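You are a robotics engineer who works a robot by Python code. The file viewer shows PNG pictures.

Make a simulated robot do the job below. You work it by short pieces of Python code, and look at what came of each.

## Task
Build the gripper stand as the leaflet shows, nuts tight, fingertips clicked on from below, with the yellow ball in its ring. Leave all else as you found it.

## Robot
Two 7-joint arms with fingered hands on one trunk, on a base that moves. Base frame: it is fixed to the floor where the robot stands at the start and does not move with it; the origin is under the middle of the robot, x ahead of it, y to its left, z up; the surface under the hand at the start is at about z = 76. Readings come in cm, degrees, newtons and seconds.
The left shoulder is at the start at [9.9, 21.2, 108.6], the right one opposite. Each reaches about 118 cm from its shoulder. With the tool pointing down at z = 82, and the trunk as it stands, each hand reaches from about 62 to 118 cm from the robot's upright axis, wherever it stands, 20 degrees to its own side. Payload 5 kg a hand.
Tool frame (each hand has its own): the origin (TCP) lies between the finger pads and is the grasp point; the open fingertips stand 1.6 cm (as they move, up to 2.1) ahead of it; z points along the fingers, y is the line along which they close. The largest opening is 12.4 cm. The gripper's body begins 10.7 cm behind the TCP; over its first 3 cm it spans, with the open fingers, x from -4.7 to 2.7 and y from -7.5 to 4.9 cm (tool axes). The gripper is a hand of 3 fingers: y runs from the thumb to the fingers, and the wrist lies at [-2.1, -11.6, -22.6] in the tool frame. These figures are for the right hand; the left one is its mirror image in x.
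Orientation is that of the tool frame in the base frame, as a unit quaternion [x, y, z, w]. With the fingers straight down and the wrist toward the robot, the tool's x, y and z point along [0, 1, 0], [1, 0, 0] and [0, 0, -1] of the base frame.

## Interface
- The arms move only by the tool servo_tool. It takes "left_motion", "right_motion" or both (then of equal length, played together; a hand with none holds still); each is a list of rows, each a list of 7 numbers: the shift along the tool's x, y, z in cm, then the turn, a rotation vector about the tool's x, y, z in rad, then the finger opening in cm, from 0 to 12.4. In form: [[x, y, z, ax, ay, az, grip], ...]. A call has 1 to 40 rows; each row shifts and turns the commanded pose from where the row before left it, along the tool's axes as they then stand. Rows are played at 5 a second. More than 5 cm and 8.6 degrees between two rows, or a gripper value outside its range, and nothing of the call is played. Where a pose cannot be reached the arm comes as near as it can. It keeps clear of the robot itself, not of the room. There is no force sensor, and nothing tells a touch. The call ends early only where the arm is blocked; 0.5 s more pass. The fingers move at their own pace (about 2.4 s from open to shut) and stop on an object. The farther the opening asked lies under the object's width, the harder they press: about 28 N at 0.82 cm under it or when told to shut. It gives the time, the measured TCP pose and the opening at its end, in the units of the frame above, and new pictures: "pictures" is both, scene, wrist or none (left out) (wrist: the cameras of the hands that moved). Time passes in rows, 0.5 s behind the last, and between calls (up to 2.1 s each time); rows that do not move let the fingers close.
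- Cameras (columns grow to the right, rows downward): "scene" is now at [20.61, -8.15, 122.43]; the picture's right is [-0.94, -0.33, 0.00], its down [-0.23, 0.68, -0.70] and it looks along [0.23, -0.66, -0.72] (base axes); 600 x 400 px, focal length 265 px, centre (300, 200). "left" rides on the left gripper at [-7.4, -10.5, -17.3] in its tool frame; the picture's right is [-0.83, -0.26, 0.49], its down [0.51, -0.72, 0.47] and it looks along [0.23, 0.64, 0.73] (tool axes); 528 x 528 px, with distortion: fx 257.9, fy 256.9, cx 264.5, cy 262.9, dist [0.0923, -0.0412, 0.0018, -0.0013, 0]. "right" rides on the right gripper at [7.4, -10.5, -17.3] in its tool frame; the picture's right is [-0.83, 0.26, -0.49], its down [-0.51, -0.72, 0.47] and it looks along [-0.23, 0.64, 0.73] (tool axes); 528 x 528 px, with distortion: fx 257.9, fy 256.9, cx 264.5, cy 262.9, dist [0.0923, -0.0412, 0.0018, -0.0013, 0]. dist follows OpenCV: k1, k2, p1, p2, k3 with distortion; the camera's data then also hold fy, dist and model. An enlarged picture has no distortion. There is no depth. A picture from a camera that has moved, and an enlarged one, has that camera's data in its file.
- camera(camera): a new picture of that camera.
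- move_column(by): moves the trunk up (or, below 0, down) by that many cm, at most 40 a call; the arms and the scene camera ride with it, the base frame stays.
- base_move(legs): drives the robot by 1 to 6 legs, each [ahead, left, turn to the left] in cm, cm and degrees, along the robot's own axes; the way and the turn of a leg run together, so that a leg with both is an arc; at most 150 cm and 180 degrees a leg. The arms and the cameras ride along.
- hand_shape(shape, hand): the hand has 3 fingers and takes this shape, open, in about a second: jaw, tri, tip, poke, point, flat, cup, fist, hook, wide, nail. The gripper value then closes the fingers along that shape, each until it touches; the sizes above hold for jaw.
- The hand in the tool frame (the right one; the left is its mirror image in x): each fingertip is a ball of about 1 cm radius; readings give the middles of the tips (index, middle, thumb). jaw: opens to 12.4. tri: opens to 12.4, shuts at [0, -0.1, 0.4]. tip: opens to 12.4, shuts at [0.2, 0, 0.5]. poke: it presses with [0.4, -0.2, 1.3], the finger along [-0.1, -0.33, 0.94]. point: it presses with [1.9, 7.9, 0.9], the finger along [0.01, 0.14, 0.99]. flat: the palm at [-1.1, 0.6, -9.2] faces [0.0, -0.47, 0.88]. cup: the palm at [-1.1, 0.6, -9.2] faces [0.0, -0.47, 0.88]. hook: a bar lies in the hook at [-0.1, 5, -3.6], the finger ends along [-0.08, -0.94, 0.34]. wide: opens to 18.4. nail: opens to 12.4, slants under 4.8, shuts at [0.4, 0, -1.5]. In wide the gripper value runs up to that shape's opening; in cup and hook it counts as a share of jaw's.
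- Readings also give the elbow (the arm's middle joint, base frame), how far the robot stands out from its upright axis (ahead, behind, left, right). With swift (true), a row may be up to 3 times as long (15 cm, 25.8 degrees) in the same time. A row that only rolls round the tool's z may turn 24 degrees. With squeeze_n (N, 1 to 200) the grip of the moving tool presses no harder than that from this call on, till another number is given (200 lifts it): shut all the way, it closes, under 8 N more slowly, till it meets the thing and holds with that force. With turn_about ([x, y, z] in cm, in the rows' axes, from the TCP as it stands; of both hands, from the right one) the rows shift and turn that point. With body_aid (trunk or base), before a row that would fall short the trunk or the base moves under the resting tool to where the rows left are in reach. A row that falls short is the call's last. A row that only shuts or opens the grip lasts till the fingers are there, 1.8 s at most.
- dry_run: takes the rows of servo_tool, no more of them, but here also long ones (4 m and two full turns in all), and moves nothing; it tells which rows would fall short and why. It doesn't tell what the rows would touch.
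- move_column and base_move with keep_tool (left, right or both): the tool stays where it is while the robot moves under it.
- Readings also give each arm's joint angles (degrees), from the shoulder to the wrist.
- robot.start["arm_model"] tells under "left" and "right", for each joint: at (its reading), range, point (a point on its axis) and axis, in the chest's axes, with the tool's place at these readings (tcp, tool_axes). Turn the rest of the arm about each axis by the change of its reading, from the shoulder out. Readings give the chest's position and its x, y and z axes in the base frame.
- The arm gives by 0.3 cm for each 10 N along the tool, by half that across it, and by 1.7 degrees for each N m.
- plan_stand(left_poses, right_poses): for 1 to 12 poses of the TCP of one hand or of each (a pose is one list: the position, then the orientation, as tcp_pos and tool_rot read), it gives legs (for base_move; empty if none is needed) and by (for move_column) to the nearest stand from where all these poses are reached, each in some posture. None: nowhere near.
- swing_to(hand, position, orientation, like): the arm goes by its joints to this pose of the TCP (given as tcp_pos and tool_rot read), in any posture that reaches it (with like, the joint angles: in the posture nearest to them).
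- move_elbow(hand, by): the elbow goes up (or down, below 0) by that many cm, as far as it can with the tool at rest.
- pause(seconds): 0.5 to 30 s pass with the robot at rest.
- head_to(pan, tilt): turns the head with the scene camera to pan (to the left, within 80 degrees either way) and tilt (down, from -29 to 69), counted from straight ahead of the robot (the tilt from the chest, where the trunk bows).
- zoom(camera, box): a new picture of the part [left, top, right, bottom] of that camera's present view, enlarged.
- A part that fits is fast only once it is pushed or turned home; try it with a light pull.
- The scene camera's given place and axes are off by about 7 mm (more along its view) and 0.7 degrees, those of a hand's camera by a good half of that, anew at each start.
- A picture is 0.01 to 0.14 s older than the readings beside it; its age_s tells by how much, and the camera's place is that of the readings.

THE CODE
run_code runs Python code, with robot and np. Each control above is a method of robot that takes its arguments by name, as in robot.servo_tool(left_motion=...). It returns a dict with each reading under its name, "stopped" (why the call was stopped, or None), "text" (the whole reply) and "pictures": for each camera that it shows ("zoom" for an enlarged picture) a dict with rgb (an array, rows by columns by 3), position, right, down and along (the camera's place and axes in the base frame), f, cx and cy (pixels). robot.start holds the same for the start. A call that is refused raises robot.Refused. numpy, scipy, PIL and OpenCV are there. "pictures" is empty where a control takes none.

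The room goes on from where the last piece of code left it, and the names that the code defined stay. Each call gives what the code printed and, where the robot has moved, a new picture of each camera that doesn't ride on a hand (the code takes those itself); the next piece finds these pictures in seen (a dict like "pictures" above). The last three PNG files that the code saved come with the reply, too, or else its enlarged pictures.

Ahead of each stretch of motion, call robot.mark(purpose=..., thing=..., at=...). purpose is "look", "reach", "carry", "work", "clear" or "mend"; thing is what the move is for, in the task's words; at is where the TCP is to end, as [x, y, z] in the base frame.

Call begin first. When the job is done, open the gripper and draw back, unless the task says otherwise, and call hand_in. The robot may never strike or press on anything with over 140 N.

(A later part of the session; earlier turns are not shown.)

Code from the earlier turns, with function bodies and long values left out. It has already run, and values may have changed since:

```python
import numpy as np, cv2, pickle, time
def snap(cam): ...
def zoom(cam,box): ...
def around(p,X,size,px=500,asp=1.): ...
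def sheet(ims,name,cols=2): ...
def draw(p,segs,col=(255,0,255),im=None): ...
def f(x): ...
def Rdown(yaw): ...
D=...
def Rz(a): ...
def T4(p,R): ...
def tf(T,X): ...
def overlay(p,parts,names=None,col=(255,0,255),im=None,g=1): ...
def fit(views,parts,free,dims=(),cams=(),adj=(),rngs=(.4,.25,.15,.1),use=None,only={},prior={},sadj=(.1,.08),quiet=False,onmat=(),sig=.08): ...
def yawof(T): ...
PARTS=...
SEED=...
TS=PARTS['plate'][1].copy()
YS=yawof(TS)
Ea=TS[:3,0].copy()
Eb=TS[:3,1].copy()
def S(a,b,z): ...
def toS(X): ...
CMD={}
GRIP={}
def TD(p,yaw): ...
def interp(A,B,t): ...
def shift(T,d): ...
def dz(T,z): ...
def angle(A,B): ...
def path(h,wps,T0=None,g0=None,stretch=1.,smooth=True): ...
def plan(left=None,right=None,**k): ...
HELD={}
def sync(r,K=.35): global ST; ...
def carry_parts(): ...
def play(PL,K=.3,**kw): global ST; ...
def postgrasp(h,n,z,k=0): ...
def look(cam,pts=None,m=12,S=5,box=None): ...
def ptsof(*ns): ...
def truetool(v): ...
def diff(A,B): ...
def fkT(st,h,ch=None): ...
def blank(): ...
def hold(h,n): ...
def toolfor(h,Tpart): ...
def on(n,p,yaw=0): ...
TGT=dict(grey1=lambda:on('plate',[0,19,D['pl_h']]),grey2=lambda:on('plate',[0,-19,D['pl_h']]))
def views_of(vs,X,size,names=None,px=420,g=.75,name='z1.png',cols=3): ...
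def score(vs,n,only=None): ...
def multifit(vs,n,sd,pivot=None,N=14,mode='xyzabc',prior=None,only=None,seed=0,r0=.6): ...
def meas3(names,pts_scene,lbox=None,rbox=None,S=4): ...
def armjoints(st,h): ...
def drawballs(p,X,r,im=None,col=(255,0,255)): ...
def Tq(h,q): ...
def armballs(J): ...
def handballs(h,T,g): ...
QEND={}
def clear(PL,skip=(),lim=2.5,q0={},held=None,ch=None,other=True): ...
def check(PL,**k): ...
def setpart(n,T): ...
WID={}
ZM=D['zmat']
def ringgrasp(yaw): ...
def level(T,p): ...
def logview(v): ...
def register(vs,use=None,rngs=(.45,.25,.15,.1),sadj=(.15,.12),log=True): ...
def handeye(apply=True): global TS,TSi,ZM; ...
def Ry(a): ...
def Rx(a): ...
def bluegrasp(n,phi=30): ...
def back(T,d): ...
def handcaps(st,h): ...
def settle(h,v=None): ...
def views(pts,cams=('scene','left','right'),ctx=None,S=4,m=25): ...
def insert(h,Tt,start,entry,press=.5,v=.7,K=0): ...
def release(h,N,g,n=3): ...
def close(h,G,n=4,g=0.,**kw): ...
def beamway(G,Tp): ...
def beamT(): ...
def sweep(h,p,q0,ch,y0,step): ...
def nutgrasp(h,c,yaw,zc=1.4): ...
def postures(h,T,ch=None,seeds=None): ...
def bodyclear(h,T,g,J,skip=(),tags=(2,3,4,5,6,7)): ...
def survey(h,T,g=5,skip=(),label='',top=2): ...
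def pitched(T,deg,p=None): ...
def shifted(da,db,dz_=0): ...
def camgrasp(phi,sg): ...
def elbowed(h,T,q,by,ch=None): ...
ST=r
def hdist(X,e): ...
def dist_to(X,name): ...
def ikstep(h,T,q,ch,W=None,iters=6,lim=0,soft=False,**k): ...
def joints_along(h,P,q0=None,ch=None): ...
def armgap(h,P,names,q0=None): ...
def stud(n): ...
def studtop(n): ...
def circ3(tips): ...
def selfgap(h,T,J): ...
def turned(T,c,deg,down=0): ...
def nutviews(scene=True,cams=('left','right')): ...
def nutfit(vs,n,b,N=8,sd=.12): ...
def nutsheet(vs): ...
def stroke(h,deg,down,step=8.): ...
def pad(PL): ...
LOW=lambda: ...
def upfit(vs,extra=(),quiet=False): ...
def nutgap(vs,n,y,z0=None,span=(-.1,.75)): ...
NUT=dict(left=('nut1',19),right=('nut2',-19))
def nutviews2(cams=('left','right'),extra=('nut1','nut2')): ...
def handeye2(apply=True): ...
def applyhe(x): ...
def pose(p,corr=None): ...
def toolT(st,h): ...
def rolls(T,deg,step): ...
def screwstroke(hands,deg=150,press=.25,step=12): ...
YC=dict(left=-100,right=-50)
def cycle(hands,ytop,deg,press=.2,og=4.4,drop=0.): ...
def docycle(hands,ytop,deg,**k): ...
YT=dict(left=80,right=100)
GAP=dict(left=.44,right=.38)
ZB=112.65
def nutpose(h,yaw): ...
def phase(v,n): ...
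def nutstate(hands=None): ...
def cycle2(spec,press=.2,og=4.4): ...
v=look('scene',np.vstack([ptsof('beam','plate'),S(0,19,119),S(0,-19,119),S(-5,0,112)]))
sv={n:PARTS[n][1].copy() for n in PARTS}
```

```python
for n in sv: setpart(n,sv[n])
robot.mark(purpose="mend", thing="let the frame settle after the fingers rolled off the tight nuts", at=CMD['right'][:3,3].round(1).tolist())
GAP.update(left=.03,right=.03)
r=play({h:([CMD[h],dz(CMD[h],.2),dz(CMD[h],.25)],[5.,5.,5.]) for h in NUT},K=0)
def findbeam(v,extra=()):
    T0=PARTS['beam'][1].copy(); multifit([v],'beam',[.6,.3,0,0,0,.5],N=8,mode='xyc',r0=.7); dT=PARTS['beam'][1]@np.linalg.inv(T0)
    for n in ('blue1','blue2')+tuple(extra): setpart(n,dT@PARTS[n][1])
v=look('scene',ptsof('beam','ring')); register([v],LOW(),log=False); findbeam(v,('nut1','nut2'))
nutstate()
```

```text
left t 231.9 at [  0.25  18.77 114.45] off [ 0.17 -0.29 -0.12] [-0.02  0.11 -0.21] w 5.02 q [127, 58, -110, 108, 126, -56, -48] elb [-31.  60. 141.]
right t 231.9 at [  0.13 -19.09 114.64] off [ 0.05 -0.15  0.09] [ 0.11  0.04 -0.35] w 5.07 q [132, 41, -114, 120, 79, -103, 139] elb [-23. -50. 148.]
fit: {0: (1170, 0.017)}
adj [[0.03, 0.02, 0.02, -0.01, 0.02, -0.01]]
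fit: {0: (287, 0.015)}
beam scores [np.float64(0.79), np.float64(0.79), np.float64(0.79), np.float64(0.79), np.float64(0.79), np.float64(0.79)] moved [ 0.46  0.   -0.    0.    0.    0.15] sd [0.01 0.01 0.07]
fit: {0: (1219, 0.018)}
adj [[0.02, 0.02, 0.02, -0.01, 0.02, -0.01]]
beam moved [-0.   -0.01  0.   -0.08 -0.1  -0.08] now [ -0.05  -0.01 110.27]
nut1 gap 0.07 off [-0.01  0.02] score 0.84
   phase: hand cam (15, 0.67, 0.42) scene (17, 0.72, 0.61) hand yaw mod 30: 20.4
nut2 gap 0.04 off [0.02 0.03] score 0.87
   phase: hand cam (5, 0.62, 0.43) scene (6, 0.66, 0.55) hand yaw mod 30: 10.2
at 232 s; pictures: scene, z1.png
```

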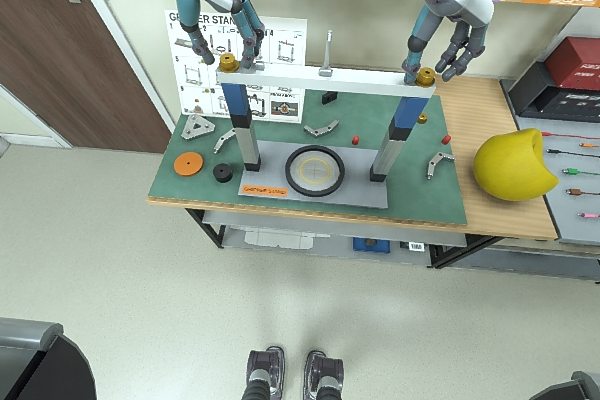

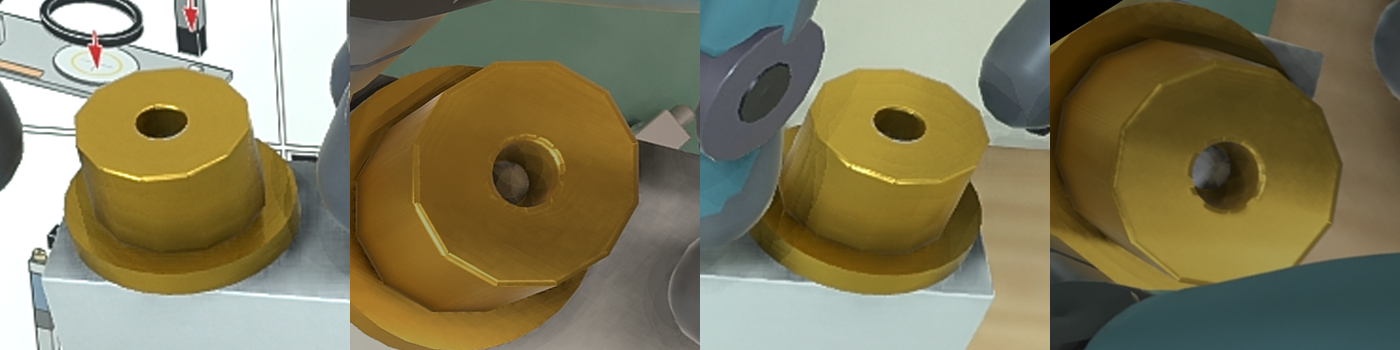

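```python
settle('left'); settle('right')
robot.mark(purpose="work", thing="snug the left nut tight", at=CMD['left'][:3,3].round(1).tolist())
B=TD(S(0.0,19.0,ZB+.05+1.72),YS+YC['left']); B=shift(B,B[:3,1]*.0)
P=[B,B,B,B]+rolls(B,-18,6); P+=[P[-1]]; r=play({'left':(P,[5.]+[0.]*(len(P)-1))},K=0); YC['left']-=18; print(ST['left_fingertips'])
nutstate(['left'])
```

```text
left t 235.4 at [ -0.1   18.84 114.18] off [-0.1  -0.16 -0.24] [-0.11 -0.23  0.14] w 1.77 q [123, 55, -107, 102, 132, -66, -66] elb [-29.  59. 140.]
[[-1.05, 2.08, 0.66], [1.49, 1.57, 0.49], [-0.19, -2.05, 0.3]]
fit: {0: (1190, 0.018)}
adj [[0.02, 0.02, 0.01, -0.01, 0.02, -0.01]]
beam moved [-0.44  0.05  0.    0.   -1.05  0.2 ] now [ -0.49   0.03 110.28]
nut1 gap 0.07 off [-0.01  0.02] score 0.83
   phase: hand cam (14, 0.57, 0.41) scene (15, 0.62, 0.56) hand yaw mod 30: 2.7
at 235 s; pictures: scene, z1.png
```

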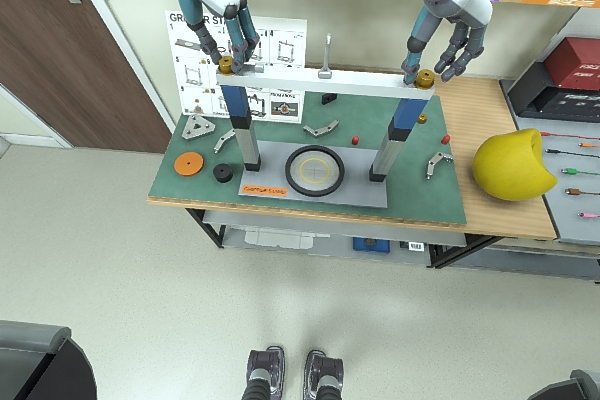

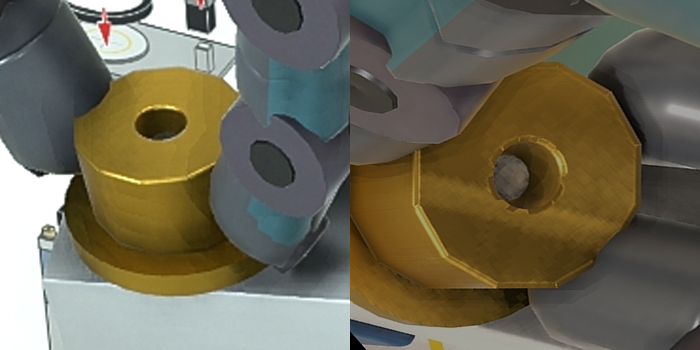

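```python
def neutral(names=()):
    T0=PARTS['beam'][1]; dT=T4(S(0,0,110.25),TS[:3,:3])@np.linalg.inv(T0)
    for n in ['beam','blue1','blue2','nut1','nut2']+list(names): setpart(n,dT@PARTS[n][1])
neutral()
def camgrasp(phi,sg,y0=0.,z0=.6):
    T=PARTS['camera'][1]; d=np.cos(np.radians(phi))*T[:3,1]-np.sin(np.radians(phi))*T[:3,2]; y=sg*T[:3,0]
    return T4(tf(T,[-1.25,y0,z0])-.45*d,np.stack([np.cross(y,d),y,d],1))
SEEDS=SEED[:4]+[[123,21,-101,82,139,-105,-117],[134,42,-115,121,78,-101,134],[135,12,-117,85,134,-109,-157]]
def survey2(h,T,g,ch,skip=(),label=''):
    L=[]
    for s in SEEDS:
        for q,m,J in postures(h,T,ch,[s]):
            if q[1]>=9: L.append((bodyclear(h,T,g,J,skip),int(m),round(selfgap(h,T,J)),toS(J[3]).round().tolist(),q.round().astype(int).tolist()))
        if L: break
    L.sort(key=lambda a:-min(a[0][0],a[1]/3)); print(h,label,L[:1])
Tc=on('beam',[0,D['cp_y'],D['bm_h']])
for h,db in (('left',-18),('right',18)):
  for da in (0,7):
    ch=shifted(da,db)
    for phi in (50,62):
        G=camgrasp(phi,-1); survey2(h,G,7.5,ch,label='da %d phi %d pick'%(da,phi)); survey2(h,Tc@np.linalg.inv(PARTS['camera'][1])@G,6,ch,label='      place')
```

```text
left da 0 phi 50 pick [((4.2, 'ring', 4), 37, 6, [-28.0, 14.0, 98.0], [54, 15, -38, 67, 3, -37, -28])]
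left       place [((-0.7, 'beam', 2), 4, -1, [-18.0, 22.0, 151.0], [134, 26, -137, 92, 124, -110, -119])]
left da 0 phi 62 pick [((0.7, 'plate', 4), 40, 7, [-28.0, 15.0, 98.0], [54, 17, -47, 67, -19, -34, -9])]
left       place [((1.5, 'beam', 2), 6, 0, [-20.0, 27.0, 151.0], [134, 32, -133, 93, 125, -108, -125])]
left da 7 phi 50 pick [((4.2, 'ring', 4), 34, 5, [-28.0, 12.0, 92.0], [42, 12, -26, 81, -1, -43, -38])]
left       place [((-0.7, 'beam', 2), 6, -2, [-13.0, 26.0, 152.0], [137, 31, -136, 105, 124, -108, -111])]
left da 7 phi 62 pick [((0.7, 'plate', 4), 43, 6, [-27.0, 18.0, 95.0], [46, 20, -44, 80, -20, -40, -11])]
left       place [((1.5, 'beam', 2), 8, -1, [-16.0, 31.0, 151.0], [136, 38, -131, 105, 125, -107, -117])]
right da 0 phi 50 pick [((0.6, 'grey2', 5), 36, 11, [-33.0, -13.0, 93.0], [44, 13, -17, 69, -4, -37, 91])]
right       place [((0.6, 'beam', 2), 19, 2, [-20.0, -32.0, 125.0], [93, 41, -71, 93, 133, -96, -136])]
right da 0 phi 62 pick [((0.9, 'grey2', 5), 37, 10, [-35.0, -13.0, 93.0], [42, 14, -17, 67, -8, -23, 103])]
right       place [((3.0, 'beam', 2), 19, 2, [-18.0, -30.0, 131.0], [104, 39, -84, 93, 133, -96, -131])]
right da 7 phi 50 pick [((0.2, 'grey2', 5), 37, 11, [-33.0, -14.0, 90.0], [35, 15, -14, 82, -5, -42, 91])]
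right       place [((0.6, 'beam', 2), 22, 2, [-16.0, -35.0, 123.0], [88, 45, -66, 106, 132, -92, -130])]
right da 7 phi 62 pick [((0.3, 'grey2', 5), 39, 10, [-35.0, -15.0, 90.0], [33, 16, -15, 80, -9, -27, 104])]
right       place [((3.0, 'beam', 2), 22, 1, [-14.0, -33.0, 130.0], [100, 43, -80, 105, 132, -92, -124])]
at 235 s; pictures: none, as the robot has not moved
```

```python
def fingergrasp(h,n,sg,zf=-6.3):
    """on the lower link, from above as it lies; sg=+1: tool y along the finger's outward axis"""
    T=PARTS[n][1]; m=1 if h=='right' else -1; y=sg*T[:3,0]; d=-T[:3,1]; R=np.stack([np.cross(y,d),y,d],1)
    return T4(tf(T,[5.56,.25,zf])-.45*d+.3*m*R[:,0],R)
for da,db in ((8,0),(8,-10),(13,0),(13,-10)):
    ch=shifted(da,db); print('STAND',da,db)
    G=camgrasp(52,1); survey2('right',G,7.5,ch,label='cam pick'); survey2('right',Tc@np.linalg.inv(PARTS['camera'][1])@G,6,ch,label='cam place')
    survey2('right',fingergrasp('right','fing2',-1),4,ch,label='fing2')
    survey2('left',TD(S(0,0,114),YS-60),10,ch,skip=['beam'],label='hub place')
    survey2('right',TD(S(0,0,121),YS-50),3,ch,skip=['beam'],label='top nut')
```

```text
STAND 8 0
right cam pick [((3.7, 'grey2', 5), 12, 7, [-11.0, -39.0, 112.0], [78, 26, -85, 52, 143, -49, -159])]
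right cam place [((-0.0, 'beam', 2), 8, 12, [-12.0, -46.0, 118.0], [83, 35, -71, 136, 38, -77, 107])]
right fing2 [((-0.1, 'blue1', 5), 42, 8, [-11.0, -46.0, 121.0], [90, 36, -105, 86, 77, -28, 0])]
left hub place [((9.9, 'nut1', 5), 16, 8, [-15.0, 53.0, 127.0], [95, 45, -72, 127, 76, -68, 22])]
right top nut [((15.3, 'nut2', 2), 20, 10, [-13.0, -33.0, 161.0], [145, 19, -114, 122, 95, -94, 144])]
STAND 8 -10
right cam pick [((5.0, 'fing2', 2), 19, 7, [-10.0, -43.0, 110.0], [76, 19, -81, 51, 134, -45, -152])]
right cam place [((-0.0, 'beam', 2), 15, 12, [-6.0, -46.0, 119.0], [88, 22, -77, 129, 35, -80, 114])]
right fing2 [((0.9, 'blue1', 5), 47, 8, [-9.0, -50.0, 117.0], [86, 28, -99, 83, 68, -33, 9])]
left hub place [((9.3, 'nut1', 5), 15, 7, [-22.0, 50.0, 125.0], [88, 57, -63, 129, 83, -68, 10])]
right top nut [((15.3, 'nut2', 2), 12, 10, [-8.0, -35.0, 156.0], [137, 9, -105, 113, 95, -102, 147])]
STAND 13 0
right cam pick [((5.0, 'fing2', 2), 21, 7, [-10.0, -43.0, 109.0], [71, 32, -75, 65, 130, -46, -150])]
right cam place [((-0.0, 'beam', 2), 1, 12, [-6.0, -46.0, 119.0], [86, 35, -75, 142, 36, -80, 115])]
right fing2 [((0.9, 'blue1', 5), 4, 9, [-1.0, -40.0, 135.0], [113, 26, -143, 95, 33, -7, 68])]
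left hub place [((10.4, 'nut1', 5), 9, 8, [-10.0, 54.0, 128.0], [96, 47, -73, 134, 74, -68, 28])]
right top nut [((15.3, 'nut2', 2), 15, 10, [-9.0, -33.0, 162.0], [147, 18, -113, 128, 98, -94, 149])]
STAND 13 -10
right cam pick [((5.0, 'fing2', 2), 32, 6, [-10.0, -46.0, 104.0], [65, 22, -62, 64, 110, -48, -139])]
right cam place [((-0.0, 'beam', 2), 9, 11, [-1.0, -45.0, 121.0], [91, 21, -81, 134, 33, -84, 121])]
right fing2 [((1.9, 'blue1', 5), 13, 9, [1.0, -45.0, 131.0], [107, 21, -133, 92, 48, -15, 53])]
left hub place [((9.4, 'nut1', 5), 8, 7, [-19.0, 51.0, 125.0], [87, 59, -62, 136, 81, -68, 14])]
right top nut [((15.3, 'nut2', 2), 3, 9, [-1.0, -35.0, 152.0], [130, 10, -96, 118, 94, -112, 154])]
at 235 s; pictures: none, as the robot has not moved
```

```python
Th=PARTS['hub'][1]; yh=yawof(Th)-YS; print('hub yaw',yh)
G=TD(tf(Th,[0,0,1.08+.47]),YS+yh-60); G=shift(G,-G[:3,1]*.9-G[:3,0]*.45); G=G@T4([0,0,0],Rx(-.8))
print(tf(G,[[-.8,6.3,.47],[1.55,6.3,.47],[0,-6.4,.28]])[:,2]-ZM)
NL=CMD['left']@T4([0,0,0],Rz(-8)); PARKR=TD(S(-4,-28,118),YS+55)
PL=plan(left=[(NL,.5,5.),(dz(NL,.05),.025),(dz(NL,3),1.5),(TD(S(3,32,116),YS-70),3.5,10.8),(shift(dz(G,12),-2*Ea),4),(dz(G,5),2.5),(dz(G,2.3),1.2)],
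        right=[(dz(CMD['right'],3),1.5),(PARKR,2)]); check(PL)
```

```text
hub yaw 30.096217282199007
[1.17 1.17 1.18]
24 rows; every row is in reach
left 24 rows; q [103, 57, -123, 82, 106, -16, -17] elb [-30.  60. 129.] min margin 20@17 err 0.0 
    near: {'beam': (0.2, 0, 0), 'nut1': (0.4, 0, 0), 'blue2': (1.3, 7, 0), 'leaflet': (0.9, 23, 0), 'hub': (1.0, 23, 0), 'table': (2.2, 23, 0)}
right 24 rows; q [135, 75, -113, 119, 107, -55, -15] elb [-44. -66. 139.] min margin 11@1 err 0.0 
    near: {'beam': (0.8, 0, 0), 'nut2': (0.4, 0, 0), 'blue1': (1.6, 0, 0)}
at 235 s; pictures: scene
```

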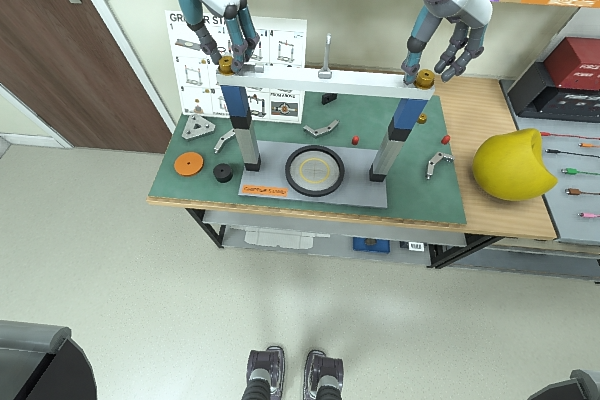

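```python
NL=CMD['left']
PL=plan(left=[(NL,.5,5.),(dz(NL,.05),.02),(dz(NL,3.5),1.5),(TD(S(3,32,117),YS-70),3.5,10.8),(shift(dz(G,12),-2*Ea),4),(dz(G,5),2.5),(dz(G,2.3),1.2)],
        right=[(dz(CMD['right'],.05),.02),(dz(CMD['right'],3.5),1.5),(PARKR,2)])
robot.mark(purpose="reach", thing="the three-cornered hub", at=G[:3,3].round(1).tolist())
r=play(PL); print(ST['left_fingertips'])
vs=[look('scene',ptsof('hub','orange','plate','beam')),look('left',box=[180,170,460,480],S=4)]; register(vs[:1],LOW()); upfit(vs[:1],('nut1','nut2')); register(vs[1:])
print('vision',diff(dz(G,2.3),truetool(vs[1])))
# the leaflet's foot beside the hub
sheet([overlay(around(vs[0],G[:3,3],20,520),PARTS,['hub']),draw(around(vs[1],G[:3,3],20,520),[[S(20.22,30,ZM),S(20.2,48,ZM)]])],'z1.png')
```

```text
left t 241.9 at [13.09 41.08 81.01] off [-0.06  0.01 -0.03] [-0.1   0.03 -0.12] w 10.77 q [102, 58, -120, 83, 103, -18, -15] elb [-30.  61. 129.]
right t 241.9 at [ -4.06 -27.95 117.91] off [-0.06  0.05 -0.09] [ 0.13  0.09 -0.11] w 5.07 q [136, 76, -112, 120, 107, -55, -15] elb [-44. -66. 139.]
[[-0.81, 6.43, 0.48], [1.59, 6.43, 0.52], [-0.1, -6.48, 0.45]]
fit: {0: (1423, 0.016)}
adj [[0.02, 0.02, 0.03, -0.01, 0.02, 0.01]]
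beam moved [-0.05 -0.    0.01 -0.07 -0.3  -0.04] now [ -0.05  -0.   110.26]
fit: {0: (373, 0.013)}
adj [[-0.05, -0.03, 0.08, 0.01, 0.03, -0.02]]
vision [-0.02  0.18  0.07 -0.04  0.1  -0.06]
at 242 s; pictures: scene, z1.png
```

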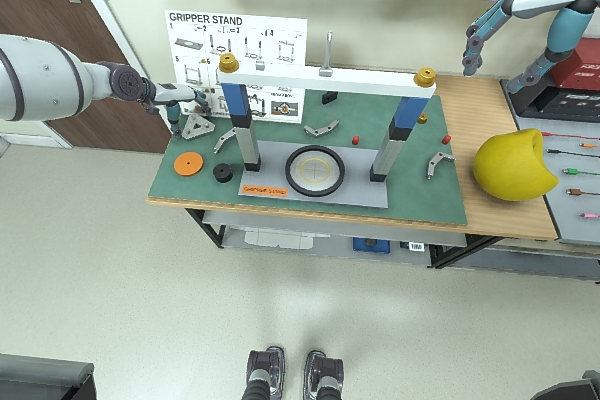

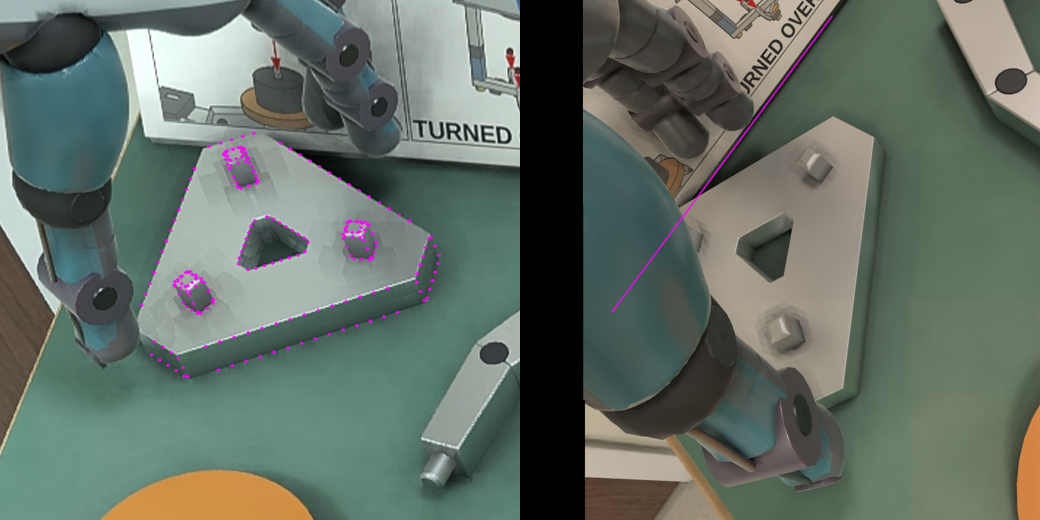

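```python
settle('left',vs[1])
G=TD(tf(Th,[0,0,1.6]),YS+yh-60); G=shift(G,-G[:3,1]*.97-G[:3,0]*.45)
r=play(plan(left=[(dz(G,1.6),.4,10.45),(G,.6)]),K=0); r=close('left',G,3); hold('left','hub'); WID['left']=10
TGT['hub']=lambda:on('beam',[0,0,D['bm_h']])@T4([0,0,0],Rz(0))
Tp=toolfor('left',TGT['hub']()); print(yawof(Tp[:,[1,0,2,3]])-YS)
sheet([overlay(zoom('left',[190,200,420,430]),PARTS,['hub']),zoom('scene',[160,80,240,150])],'z1.png')
```

```text
left t 243.6 at [13.09 40.93 78.71] off [-0.   -0.18 -0.08] [-0.2  -0.3  -0.12] w 10.29 q [99, 57, -120, 81, 104, -17, -16] elb [-30.  60. 127.]
left t 245.1 at [13.08 40.94 78.66] off [-0.02 -0.17 -0.13] [-0.09 -0.07 -0.23] w 9.44 q [100, 57, -120, 81, 103, -17, -16] elb [-30.  60. 127.]
[[-0.83, 5.78, 0.55], [1.58, 5.81, 0.51], [-0.08, -5.62, 0.39]]
-59.97862411226905
at 245 s; pictures: scene, z1.png
```

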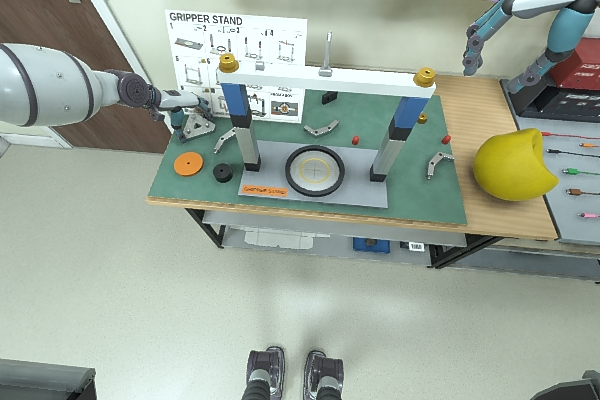

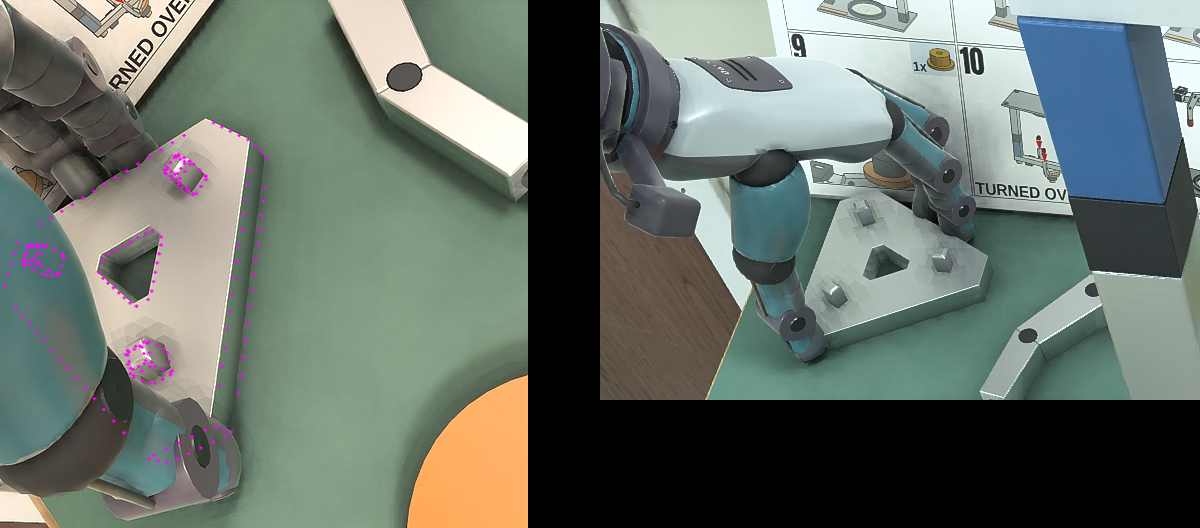

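```python
robot.mark(purpose="carry", thing="the hub, over the rod onto the beam's boss", at=Tp[:3,3].round(1).tolist())
r=play(plan(left=[(shift(dz(G,1.5),-.3*Ea),.7),(shift(dz(G,5),-1.5*Ea),1.5)])); print(ST['left_fingertips'])
vs=[look('scene',ptsof('hub','orange','plate')),look('left',box=[180,170,460,480],S=4)]; register(vs)
multifit(vs,'hub',[.2,.2,.2,4,4,2],N=12,r0=.5,prior=[1,1,1,8,8,5])
views_of(vs,PARTS['hub'][1][:3,3],17,['hub'],px=480)
```

```text
left t 247.0 at [11.51 40.98 83.62] off [-0.09 -0.13 -0.17] [ 0.    0.   -0.23] w 9.43 q [104, 61, -120, 87, 96, -21, -8] elb [-32.  62. 130.]
[[-0.79, 5.74, 0.5], [1.58, 5.81, 0.51], [-0.11, -5.55, 0.43]]
fit: {0: (1280, 0.017), 1: (224, 0.019)}
adj [[0.03, -0.03, -0.01, 0.01, 0.02, 0.03], [-0.11, -0.07, -0.06, 0.02, 0.05, -0.08]]
fit: {0: (209, 0.017), 1: (136, 0.015)}
hub scores [np.float64(0.66), np.float64(0.66), np.float64(0.66), np.float64(0.66), np.float64(0.66), np.float64(0.66)] moved [ 0.07 -0.06 -0.02 -0.27  0.34  0.54] sd [0.02 0.01 0.02 0.24 0.22 0.19]
at 247 s; pictures: scene, z1.png
```

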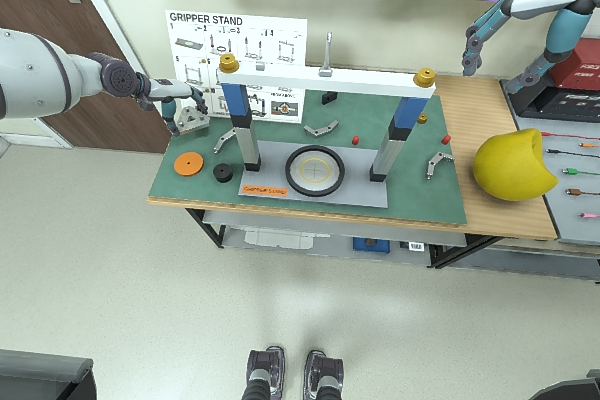

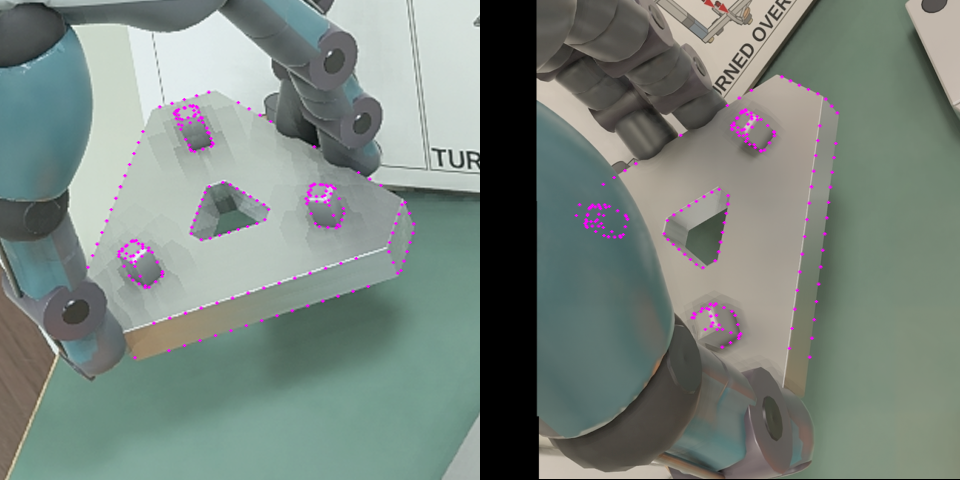

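```python
hold('left','hub'); Tp=toolfor('left',TGT['hub']()); C0=CMD['left']
PL=plan(left=[(T4(S(5,36,104),interp(C0,Tp,.3)[:3,:3]),3.5),(T4(S(0,27,122),interp(C0,Tp,.7)[:3,:3]),4),(shift(dz(Tp,11.5),5*Eb),4),(dz(Tp,10.5),2),(dz(Tp,7.5),1.),(dz(Tp,2.1),1.3)]); check(PL)
r=play(PL)
def topviews(cams=('left','right'),pts=None,extra=('nut1','nut2'),S_=4):
    pts=np.vstack([S(0,0,124),S(-8,0,110),S(8,0,112),S(0,14,112),S(0,-14,112)]) if pts is None else pts
    v=look('scene',np.vstack([ptsof('beam','ring'),pts])); register([v],LOW()); upfit([v],extra); vs=[v]
    for c in cams: vs.append(look(c,np.vstack([pts,S(0,0,80)]),S=S_,m=30))
    if cams: register(vs[1:])
    return vs
vs=topviews()
multifit(vs,'hub',[.15,.15,.15,1,1,1],N=6,r0=.4); print(diff(TGT['hub'](),PARTS['hub'][1]))
views_of(vs,PARTS['hub'][1][:3,3],17,['hub','beam'],px=480)
```

```text
29 rows; every row is in reach
left 29 rows; q [130, 43, -110, 117, 94, -43, 14] elb [-23.  52. 146.] min margin 27@28 err 0.0 
    near: {'beam/held': (0.6, 25, 9), 'beam': (2.0, 28, 1)}
left t 253.2 at [ -0.87   0.44 116.29] off [ 0.12 -0.27 -0.12] [ 0.09 -0.11 -0.1 ] w 9.22 q [130, 42, -110, 117, 94, -42, 14] elb [-23.  51. 147.]
fit: {0: (1123, 0.019)}
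adj [[0.03, -0.0, 0.03, -0.0, 0.03, -0.0]]
beam moved [ 0.01  0.    0.01  0.01  0.11 -0.03] now [ -0.04  -0.   110.27]
fit: {0: (788, 0.018), 1: (1018, 0.026)}
adj [[-0.02, -0.04, 0.07, 0.0, 0.02, 0.03], [-0.02, -0.06, -0.05, -0.1, 0.04, -0.09]]
fit: {0: (173, 0.013), 1: (126, 0.011), 2: (153, 0.013)}
hub scores [np.float64(0.73), np.float64(0.73), np.float64(0.73), np.float64(0.73), np.float64(0.73), np.float64(0.73)] moved [ 0.17 -0.01  0.08  0.02  0.07 -0.35] sd [0.01 0.01 0.01 0.16 0.17 0.15]
[ 0.18 -0.09  2.14  0.04 -0.07 -0.35]
at 253 s; pictures: scene, z1.png
```

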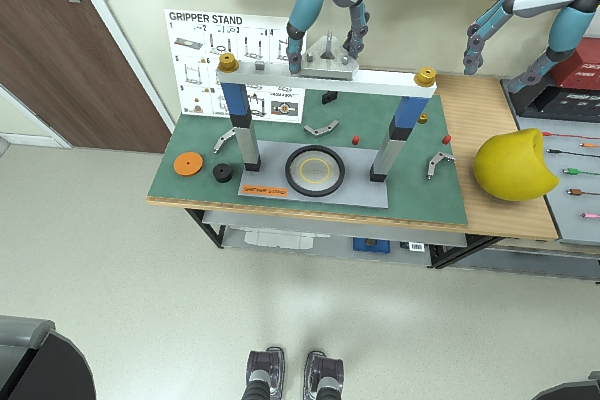

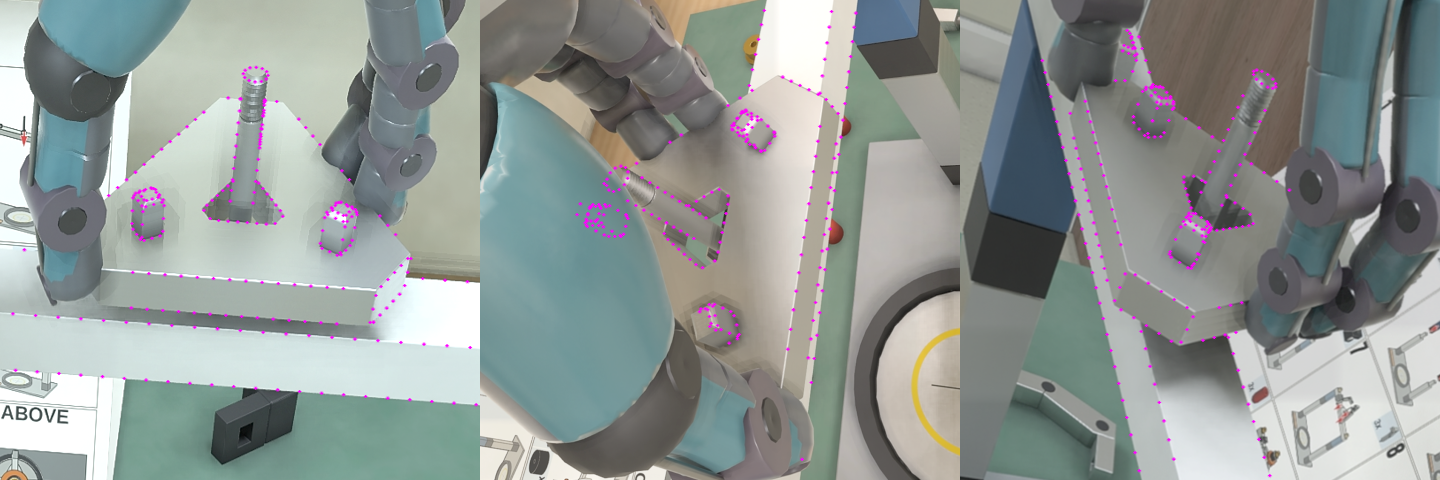

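```python
Tt=TGT['hub'](); r=play(insert('left',Tt,1.7,1.35,press=.3),K=0); setpart('hub',Tt)
vs=topviews(('right',)); multifit(vs,'hub',[.1,.1,.3,1,1,1],N=6,r0=.4); print(diff(TGT['hub'](),PARTS['hub'][1]))
views_of(vs,PARTS['hub'][1][:3,3],15,['hub','beam'],px=400)
```

```text
left t 255.4 at [ -1.28   0.51 114.12] off [-0.15 -0.2   0.19] [-0.01 -0.19  0.15] w 9.24 q [129, 42, -111, 118, 90, -41, 17] elb [-23.  52. 145.]
fit: {0: (1116, 0.019)}
adj [[0.04, 0.01, 0.04, -0.01, 0.03, -0.0]]
beam moved [-0.09  0.   -0.   -0.01 -0.26 -0.01] now [ -0.12  -0.   110.27]
fit: {0: (1009, 0.029)}
adj [[-0.05, -0.04, -0.03, -0.12, 0.01, -0.09]]
fit: {0: (177, 0.016), 1: (152, 0.015)}
hub scores [np.float64(0.73), np.float64(0.73), np.float64(0.73), np.float64(0.73), np.float64(0.73), np.float64(0.23)] moved [-0.12  0.02  0.01 -0.1   0.16  0.28] sd [0.02 0.01 0.01 0.17 0.19 0.17]
[-0.02  0.02  0.02 -0.09  0.41  0.29]
at 255 s; pictures: scene, z1.png
```

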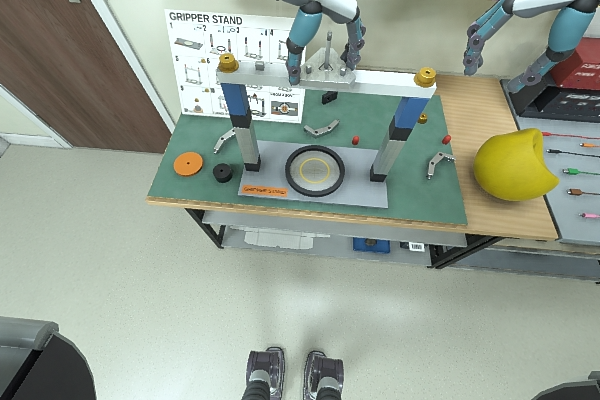

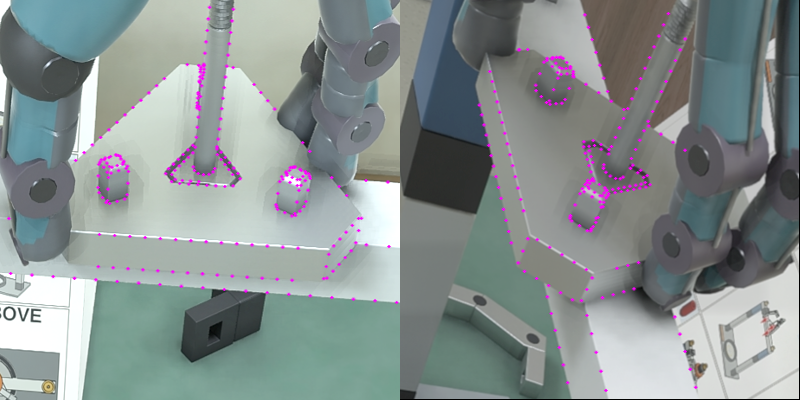

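```python
HELD.clear(); N=dz(CMD['left'],.25); UP=['beam','blue1','blue2','hub']
PL=plan(left=release('left',N,11.2,2)+[(dz(N,3),1.5),(shift(dz(N,10),2*Eb),2.5),(TD(S(-17,44,118),YS-55),4.5,6.)]); clear(PL)
robot.mark(purpose="clear", thing="the hub", at=S(-17,44,118).round(1).tolist())
r=play(PL)
def basemove(da,db,**k):
    x,y,hd=ST['robot x, y, heading']; d=da*Ea+db*Eb; l=Rz(-hd)@d
    r=robot.base_move(legs=[[float(l[0]),float(l[1]),0.]],**k); sync(r,1.); carry_parts(); print('base',r['stopped'],toS([*r['robot x, y, heading'][:2],0]),r['robot x, y, heading'][2]-YS,[toS(CMD[h][:3,3]) for h in CMD]); return r
robot.mark(purpose="reach", thing="the small black camera", at=PARTS['camera'][1][:3,3].round(1).tolist())
r=basemove(9,-11)
r=robot.hand_shape(shape='tip',hand='right'); ST=r; GRIP['right']=12.4; print(r['right_fingertips'],r['right_width'])
sheet([snap('right'),zoom('scene',[380,0,600,146])],'z1.png')
```

```text
left 20 rows; q [139, 100, -107, 124, 112, -73, -31] elb [-62.  69. 129.] min margin 16@14 err 0.0 
    near: {'beam': (-0.2, 0, 0), 'hub': (0.5, 3, 0)}
left t 260.7 at [-17.19  44.03 118.03] off [-0.19  0.03  0.03] [-0.05  0.1  -0.06] w 5.98 q [138, 101, -106, 124, 112, -73, -31] elb [-62.  69. 129.]
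base None [-53.29 -10.24   0.  ] 0.33398829292239895 [array([ -8.24,  33.13, 118.04]), array([  4.98, -38.83, 117.84])]
[[0.01, 7.15, 0.25], [-1.32, -0.4, -5.17], [0.01, -7.22, 0.27]] 11.59
at 264 s; pictures: scene, z1.png
```

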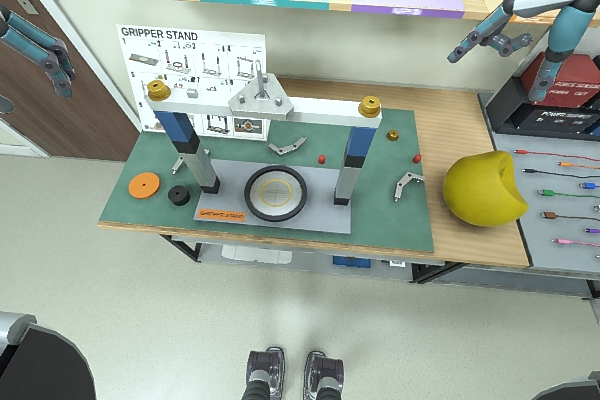

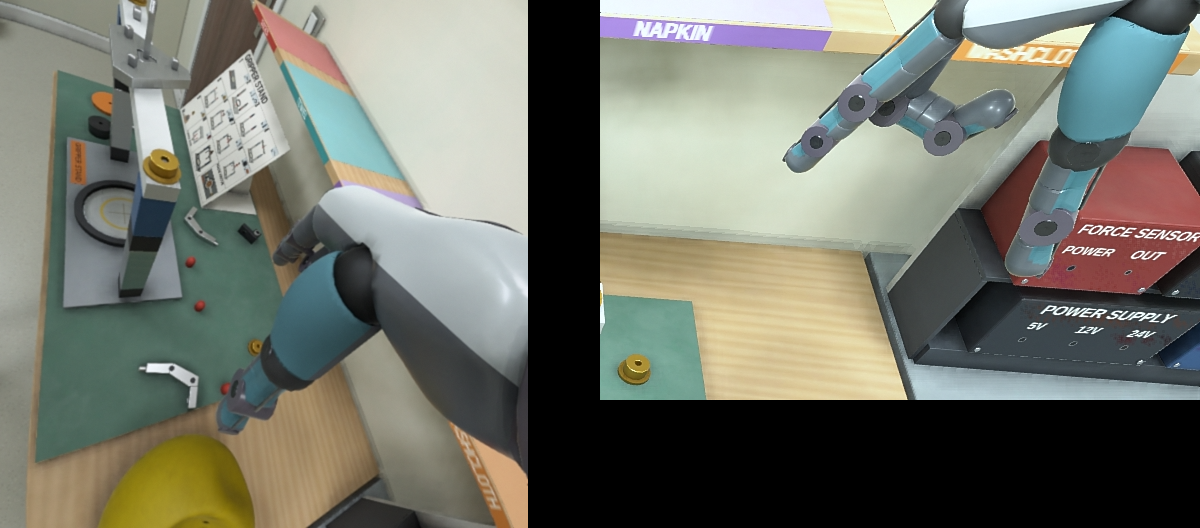

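```python
SHAPE=dict(left='jaw',right='tip')
def handballs(h,T,g):
    m=1 if h=='right' else -1; y=g/2+1; B=[]
    def cap(a,b,r,tag):
        a=np.array(a,float); b=np.array(b,float)
        for c in np.linspace(a,b,max(2,int(np.linalg.norm(b-a)/r*1.5)+1)): B.append((*c,r,tag))
    for x0,x1 in (((.85,1.2),(-1.6,-1.5)) if SHAPE[h]=='jaw' else ((0.1,1.),)):
        t=[m*x0,y,.5]; mid=[m*(x0+x1)/2,3.0+.62*y,-3.8]; cap(t,mid,1.02,0); cap(mid,[m*x1,3.6,-9],1.3,1)
    if SHAPE[h]=='tip': cap([-m*1.3,-.4,-5.2],[-m*1.4,2.4,-3.2],1.15,1); cap([-m*1.4,2.4,-3.2],[-m*1.5,4.8,-4.3],1.15,1); cap([-m*1.5,4.8,-4.3],[-m*1.5,3.6,-9],1.3,1)
    t=[0,-y,.4]; mid=[0,-2.6-.55*y,-4.8]; cap(t,mid,1.05,0); cap(mid,[0,-4.6,-11],1.8,1)
    cap([-m*.8,1.6,-12.3],[-m*1.,-5,-16],3.5,2); cap([-m*1.5,-7,-16.8],[-m*2.1,-11.6,-22.6],4.2,3)
    cap([0,-10,-20],[m*7.7,-11.2,-18.2],1.8,4)
    B=np.array(B); return tf(T,B[:,:3]),B[:,3],B[:,4]
vs=[look('scene',box=[100,60,440,250]),look('right',box=[50,20,290,420],S=4)]; register(vs[:1],LOW(),rngs=(.8,.45,.25,.1)); upfit(vs[:1],('nut1','nut2')); register(vs[1:])
T0=PARTS['camera'][1].copy(); fit(vs,PARTS,{'camera':'xyc'},rngs=(.2,.1)); print(diff(T0,PARTS['camera'][1])); settle('right',vs[1])
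G=camgrasp(58,1,-.1,.65); C0=CMD['right']
W=[(T4(S(14,-30,106),interp(C0,G,.4)[:3,:3]),3.5,7.8),(T4(back(G,12)[:3,3]+[0,0,3],interp(C0,G,.9)[:3,:3]),3.5),(back(G,6),2.5),(back(G,3.5),1.5)]
PL=plan(right=W+[(G,1)]); check(PL); q1=QEND['right']
TGT['camera']=lambda:on('beam',[0,D['cp_y'],D['bm_h']])
Gr=np.linalg.inv(G)@PARTS['camera'][1]; Tp=TGT['camera']()@np.linalg.inv(Gr); WID['right']=6
def camway(G,Tp):
    M=interp(G,Tp,.35)
    return [(dz(G,3),1.2),(T4(S(22,-12,94),interp(G,Tp,.1)[:3,:3]),3.5),(T4(S(13,-14,110),M[:3,:3]),3.5),(T4(S(10,-6,124),interp(G,Tp,.65)[:3,:3]),3.5),(shift(dz(Tp,12),4*Ea),3.5),(dz(Tp,6),2.5),(dz(Tp,2.2),1.2)]
print(angle(G,Tp)); clear({'right':path('right',camway(G,Tp)+[(Tp,1)],T0=G,g0=0)},q0={'right':q1},held={'right':('camera',Gr)})
```

```text
fit: {0: (1134, 0.014)}
adj [[0.01, -0.0, 0.01, -0.01, 0.01, -0.0]]
beam moved [ 0.05 -0.01  0.    0.02  0.29 -0.01] now [ -0.07  -0.01 110.27]
fit: {0: (1769, 0.024)}
adj [[-0.04, 0.02, 0.03, -0.09, 0.0, 0.0]]
fit: {1: (135, 0.026)}
[ 0.03 -0.01  0.    0.    0.   -0.23]
24 rows; every row is in reach
right 24 rows; q [72, 21, -74, 56, 131, -43, -156] elb [-11. -45. 107.] min margin 16@23 err 0.0 
    near: {'ball/arm': (5.1, 16, 5), 'camera': (0.8, 21, 0), 'table': (0.6, 23, 0), 'grey2/arm': (4.9, 23, 5), 'blue1/arm': (5.1, 22, 5)}
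143.98759386912602
right 36 rows; q [170, -23, -147, 129, 164, 28, 66] elb [-26. -11. 170.] min margin 0@18 err 14.9 
    near: {'grey2/arm': (4.9, 0, 5), 'blue1/arm': (5.0, 0, 5), 'table': (0.9, 0, 0), 'table/held': (0.2, 0, 9), 'nut2': (2.4, 13, 2), 'beam': (0.1, 35, 0), 'beam/held': (-0.0, 35, 9), 'hub': (2.0, 35, 1)}
at 264 s; pictures: scene, 1484_zoom.png, 1485_zoom.png, 1486_zoom.png
```

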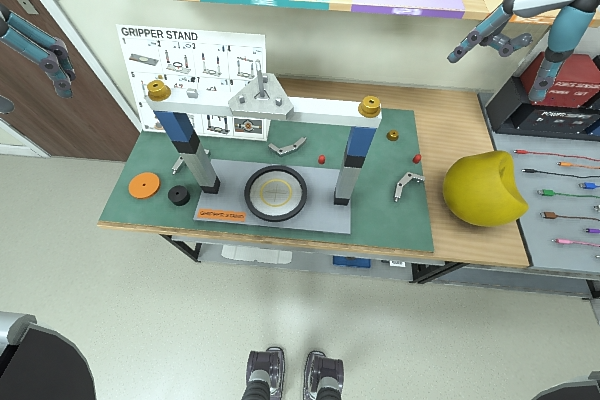

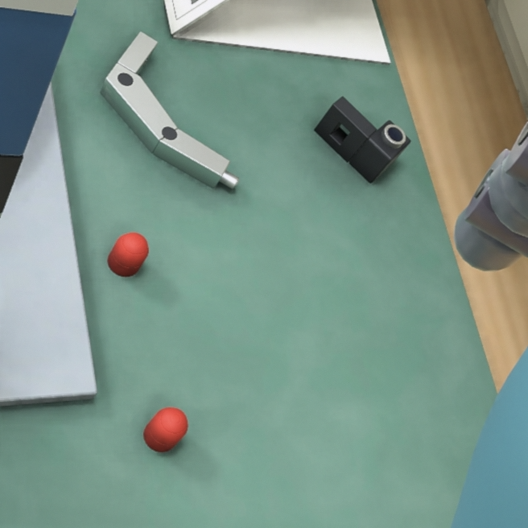

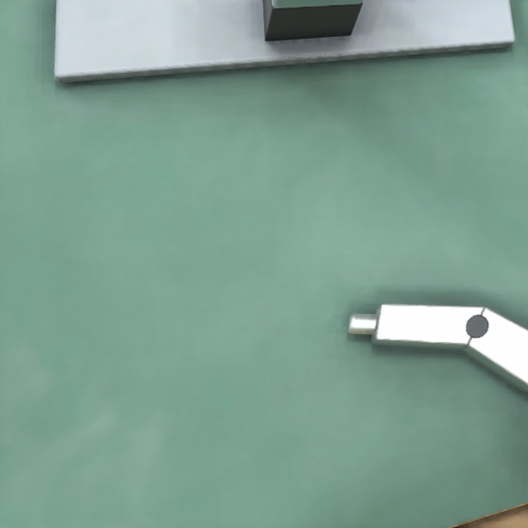

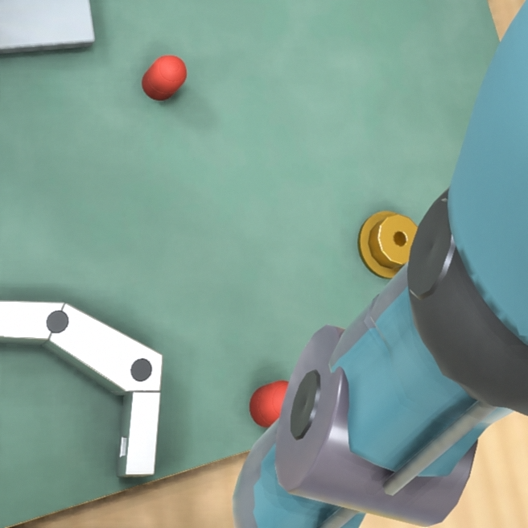

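```python
def YT_(yaw,tilt,p): return T4(p,Rdown(YS+yaw)@Ry(-tilt))
print(angle(YT_(128.3,58,G[:3,3]),G),angle(YT_(0,-32,G[:3,3]),Tp))
def camway(G,Tp):
    return [(dz(G,3),1.2),(YT_(112,45,S(24,-12,91)),3.5),(YT_(85,20,S(15,-14,106)),3.5),(YT_(55,0,S(10,-6,123)),3.5),(YT_(20,-20,S(5,9,126)),3.5),(dz(Tp,7),2.5),(dz(Tp,2.2),1.2)]
P=path('right',camway(G,Tp)+[(Tp,1)],T0=G,g0=0)
clear({'right':P},q0={'right':q1},held={'right':('camera',Gr)})
print([a[0].round().astype(int).tolist() for a in joints_along('right',P[0],q1)[::4]]); blank()
```

```text
0.005018045789724414 0.17067572535564204
right 35 rows; q [141, 10, -121, 128, 45, -51, 155] elb [ -8. -37. 158.] min margin 9@22 err 0.0 
    near: {'grey2/arm': (4.9, 0, 5), 'blue1/arm': (5.0, 0, 5), 'table': (0.9, 0, 0), 'table/held': (0.2, 0, 9), 'nut2/arm': (4.5, 11, 5), 'beam/held': (-0.0, 34, 9), 'beam': (0.1, 34, 0), 'hub': (2.0, 34, 1)}
[[72, 21, -74, 57, 131, -43, -156], [78, 31, -82, 74, 127, -33, -136], [108, 41, -115, 99, 108, -14, -78], [138, 34, -136, 112, 101, -15, -25], [151, 28, -135, 113, 113, -22, 3], [160, 18, -136, 114, 114, -19, 42], [160, 11, -129, 119, 77, -25, 114], [150, 10, -121, 128, 52, -45, 153], [143, 10, -121, 128, 46, -50, 155]]
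at 264 s; pictures: none, as the robot has not moved
```

```python
r=play(plan(right=W)); print(ST['right_fingertips'])
X,rr,tg=armballs(armjoints(ST,'right')); print({n:round(float((dist_to(X,n)-rr).min()),1) for n in('blue1','beam','ball','shelf')})
vs=[look('right',box=[100,130,400,460],S=4)]; register(vs)
print('vision',diff(back(G,3.5),truetool(vs[0])))
sheet([overlay(around(vs[0],G[:3,3],14,450),PARTS,['camera'],g=.7),snap('right')],'z1.png')
```

```text
right t 268.4 at [30.07 -5.27 80.86] off [ 0.01  0.11 -0.29] [0.1  0.39 0.16] w 7.72 q [72, 26, -75, 64, 131, -41, -153] elb [-12. -49. 108.]
[[0.02, 4.79, 0.48], [-1.29, -0.33, -5.71], [0.0, -5.03, 0.48]]
{'blue1': 6.3, 'beam': 12.8, 'ball': 5.8, 'shelf': 14.0}
fit: {0: (455, 0.026)}
adj [[0.04, -0.02, -0.11, 0.09, 0.02, 0.08]]
vision [ 0.01  0.13 -0.06  0.11  0.38  0.19]
at 268 s; pictures: scene, z1.png
```

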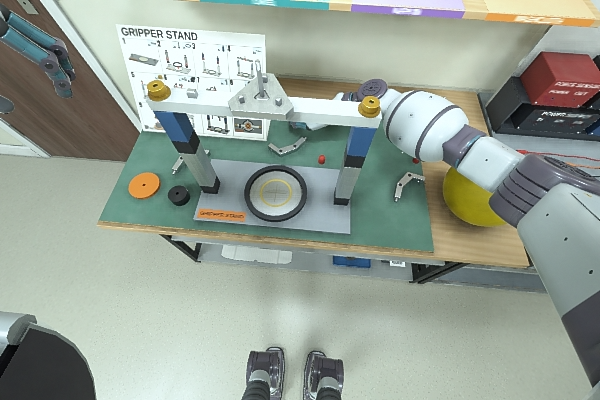

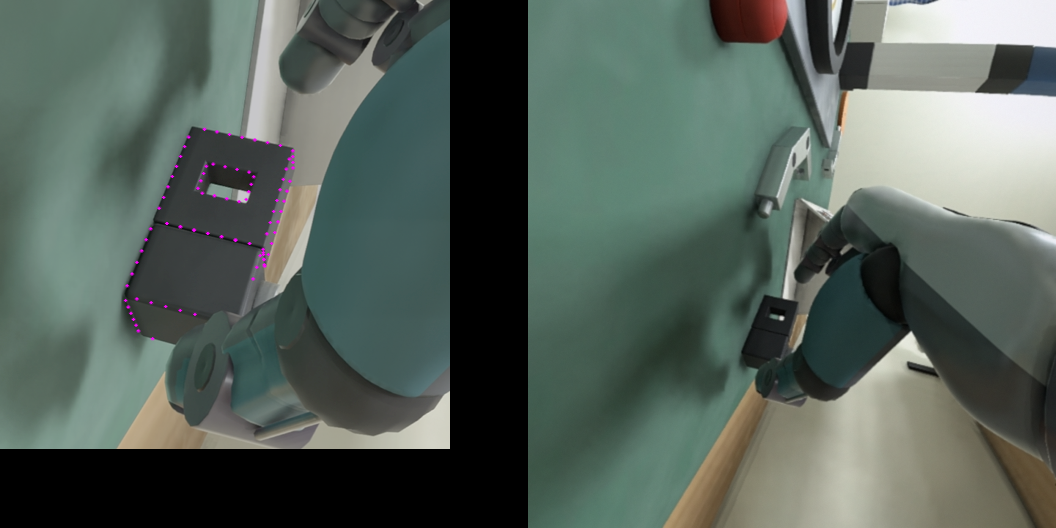

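```python
settle('right',vs[0]); G=shift(G,G[:3,1]*.1)
r=play(plan(right=[(G,1.)]),K=0); r=close('right',G,3); hold('right','camera')
Tp=toolfor('right',TGT['camera']())
robot.mark(purpose="carry", thing="the small black camera, onto the beam's small peg", at=Tp[:3,3].round(1).tolist())
r=play(plan(right=[(dz(G,2),.8),(T4(G[:3,3]+[0,0,4.5]-1.5*Ea-1.5*Eb,G[:3,:3]),1.5)])); print(ST['right_fingertips'])
vs=[look('right',box=[100,130,400,460],S=4)]; register(vs)
multifit(vs,'camera',[.1,.1,.1,3,3,3],N=10,r0=.4,prior=[.4,.4,.4,8,8,8])
sheet([overlay(around(vs[0],PARTS['camera'][1][:3,3],12,450),PARTS,['camera'],g=.6)],'z1.png')
```

```text
right t 270.0 at [32.4  -3.52 79.28] off [ 0.07 -0.05 -0.02] [ 0.06 -0.09  0.16] w 7.72 q [71, 21, -73, 56, 131, -43, -156] elb [-11. -45. 107.]
right t 272.2 at [32.39 -3.56 79.29] off [ 0.06 -0.09 -0.01] [ 0.06 -0.09  0.16] w 5.18 q [71, 21, -73, 56, 131, -43, -156] elb [-11. -45. 107.]
[[0.09, 3.58, 0.55], [-1.28, -0.44, -6.87], [0.03, -3.83, 0.3]]
right t 274.0 at [30.77 -5.12 83.79] off [-0.06 -0.16 -0.01] [-0.03 -0.14  0.1 ] w 5.18 q [74, 27, -75, 66, 129, -40, -150] elb [-11. -50. 109.]
[[0.09, 3.58, 0.55], [-1.36, -0.26, -7.24], [0.03, -3.83, 0.3]]
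fit: {0: (324, 0.019)}
adj [[0.06, 0.04, -0.08, 0.03, -0.04, -0.02]]
fit: {0: (60, 0.01)}
camera scores [np.float64(0.58), np.float64(0.58), np.float64(0.57), np.float64(0.56), np.float64(0.56), np.float64(0.55)] moved [-0.09  0.18 -0.05 -0.17 -0.16  3.22] sd [0.11 0.17 0.06 1.16 1.58 1.41]
at 274 s; pictures: scene, z1.png
```

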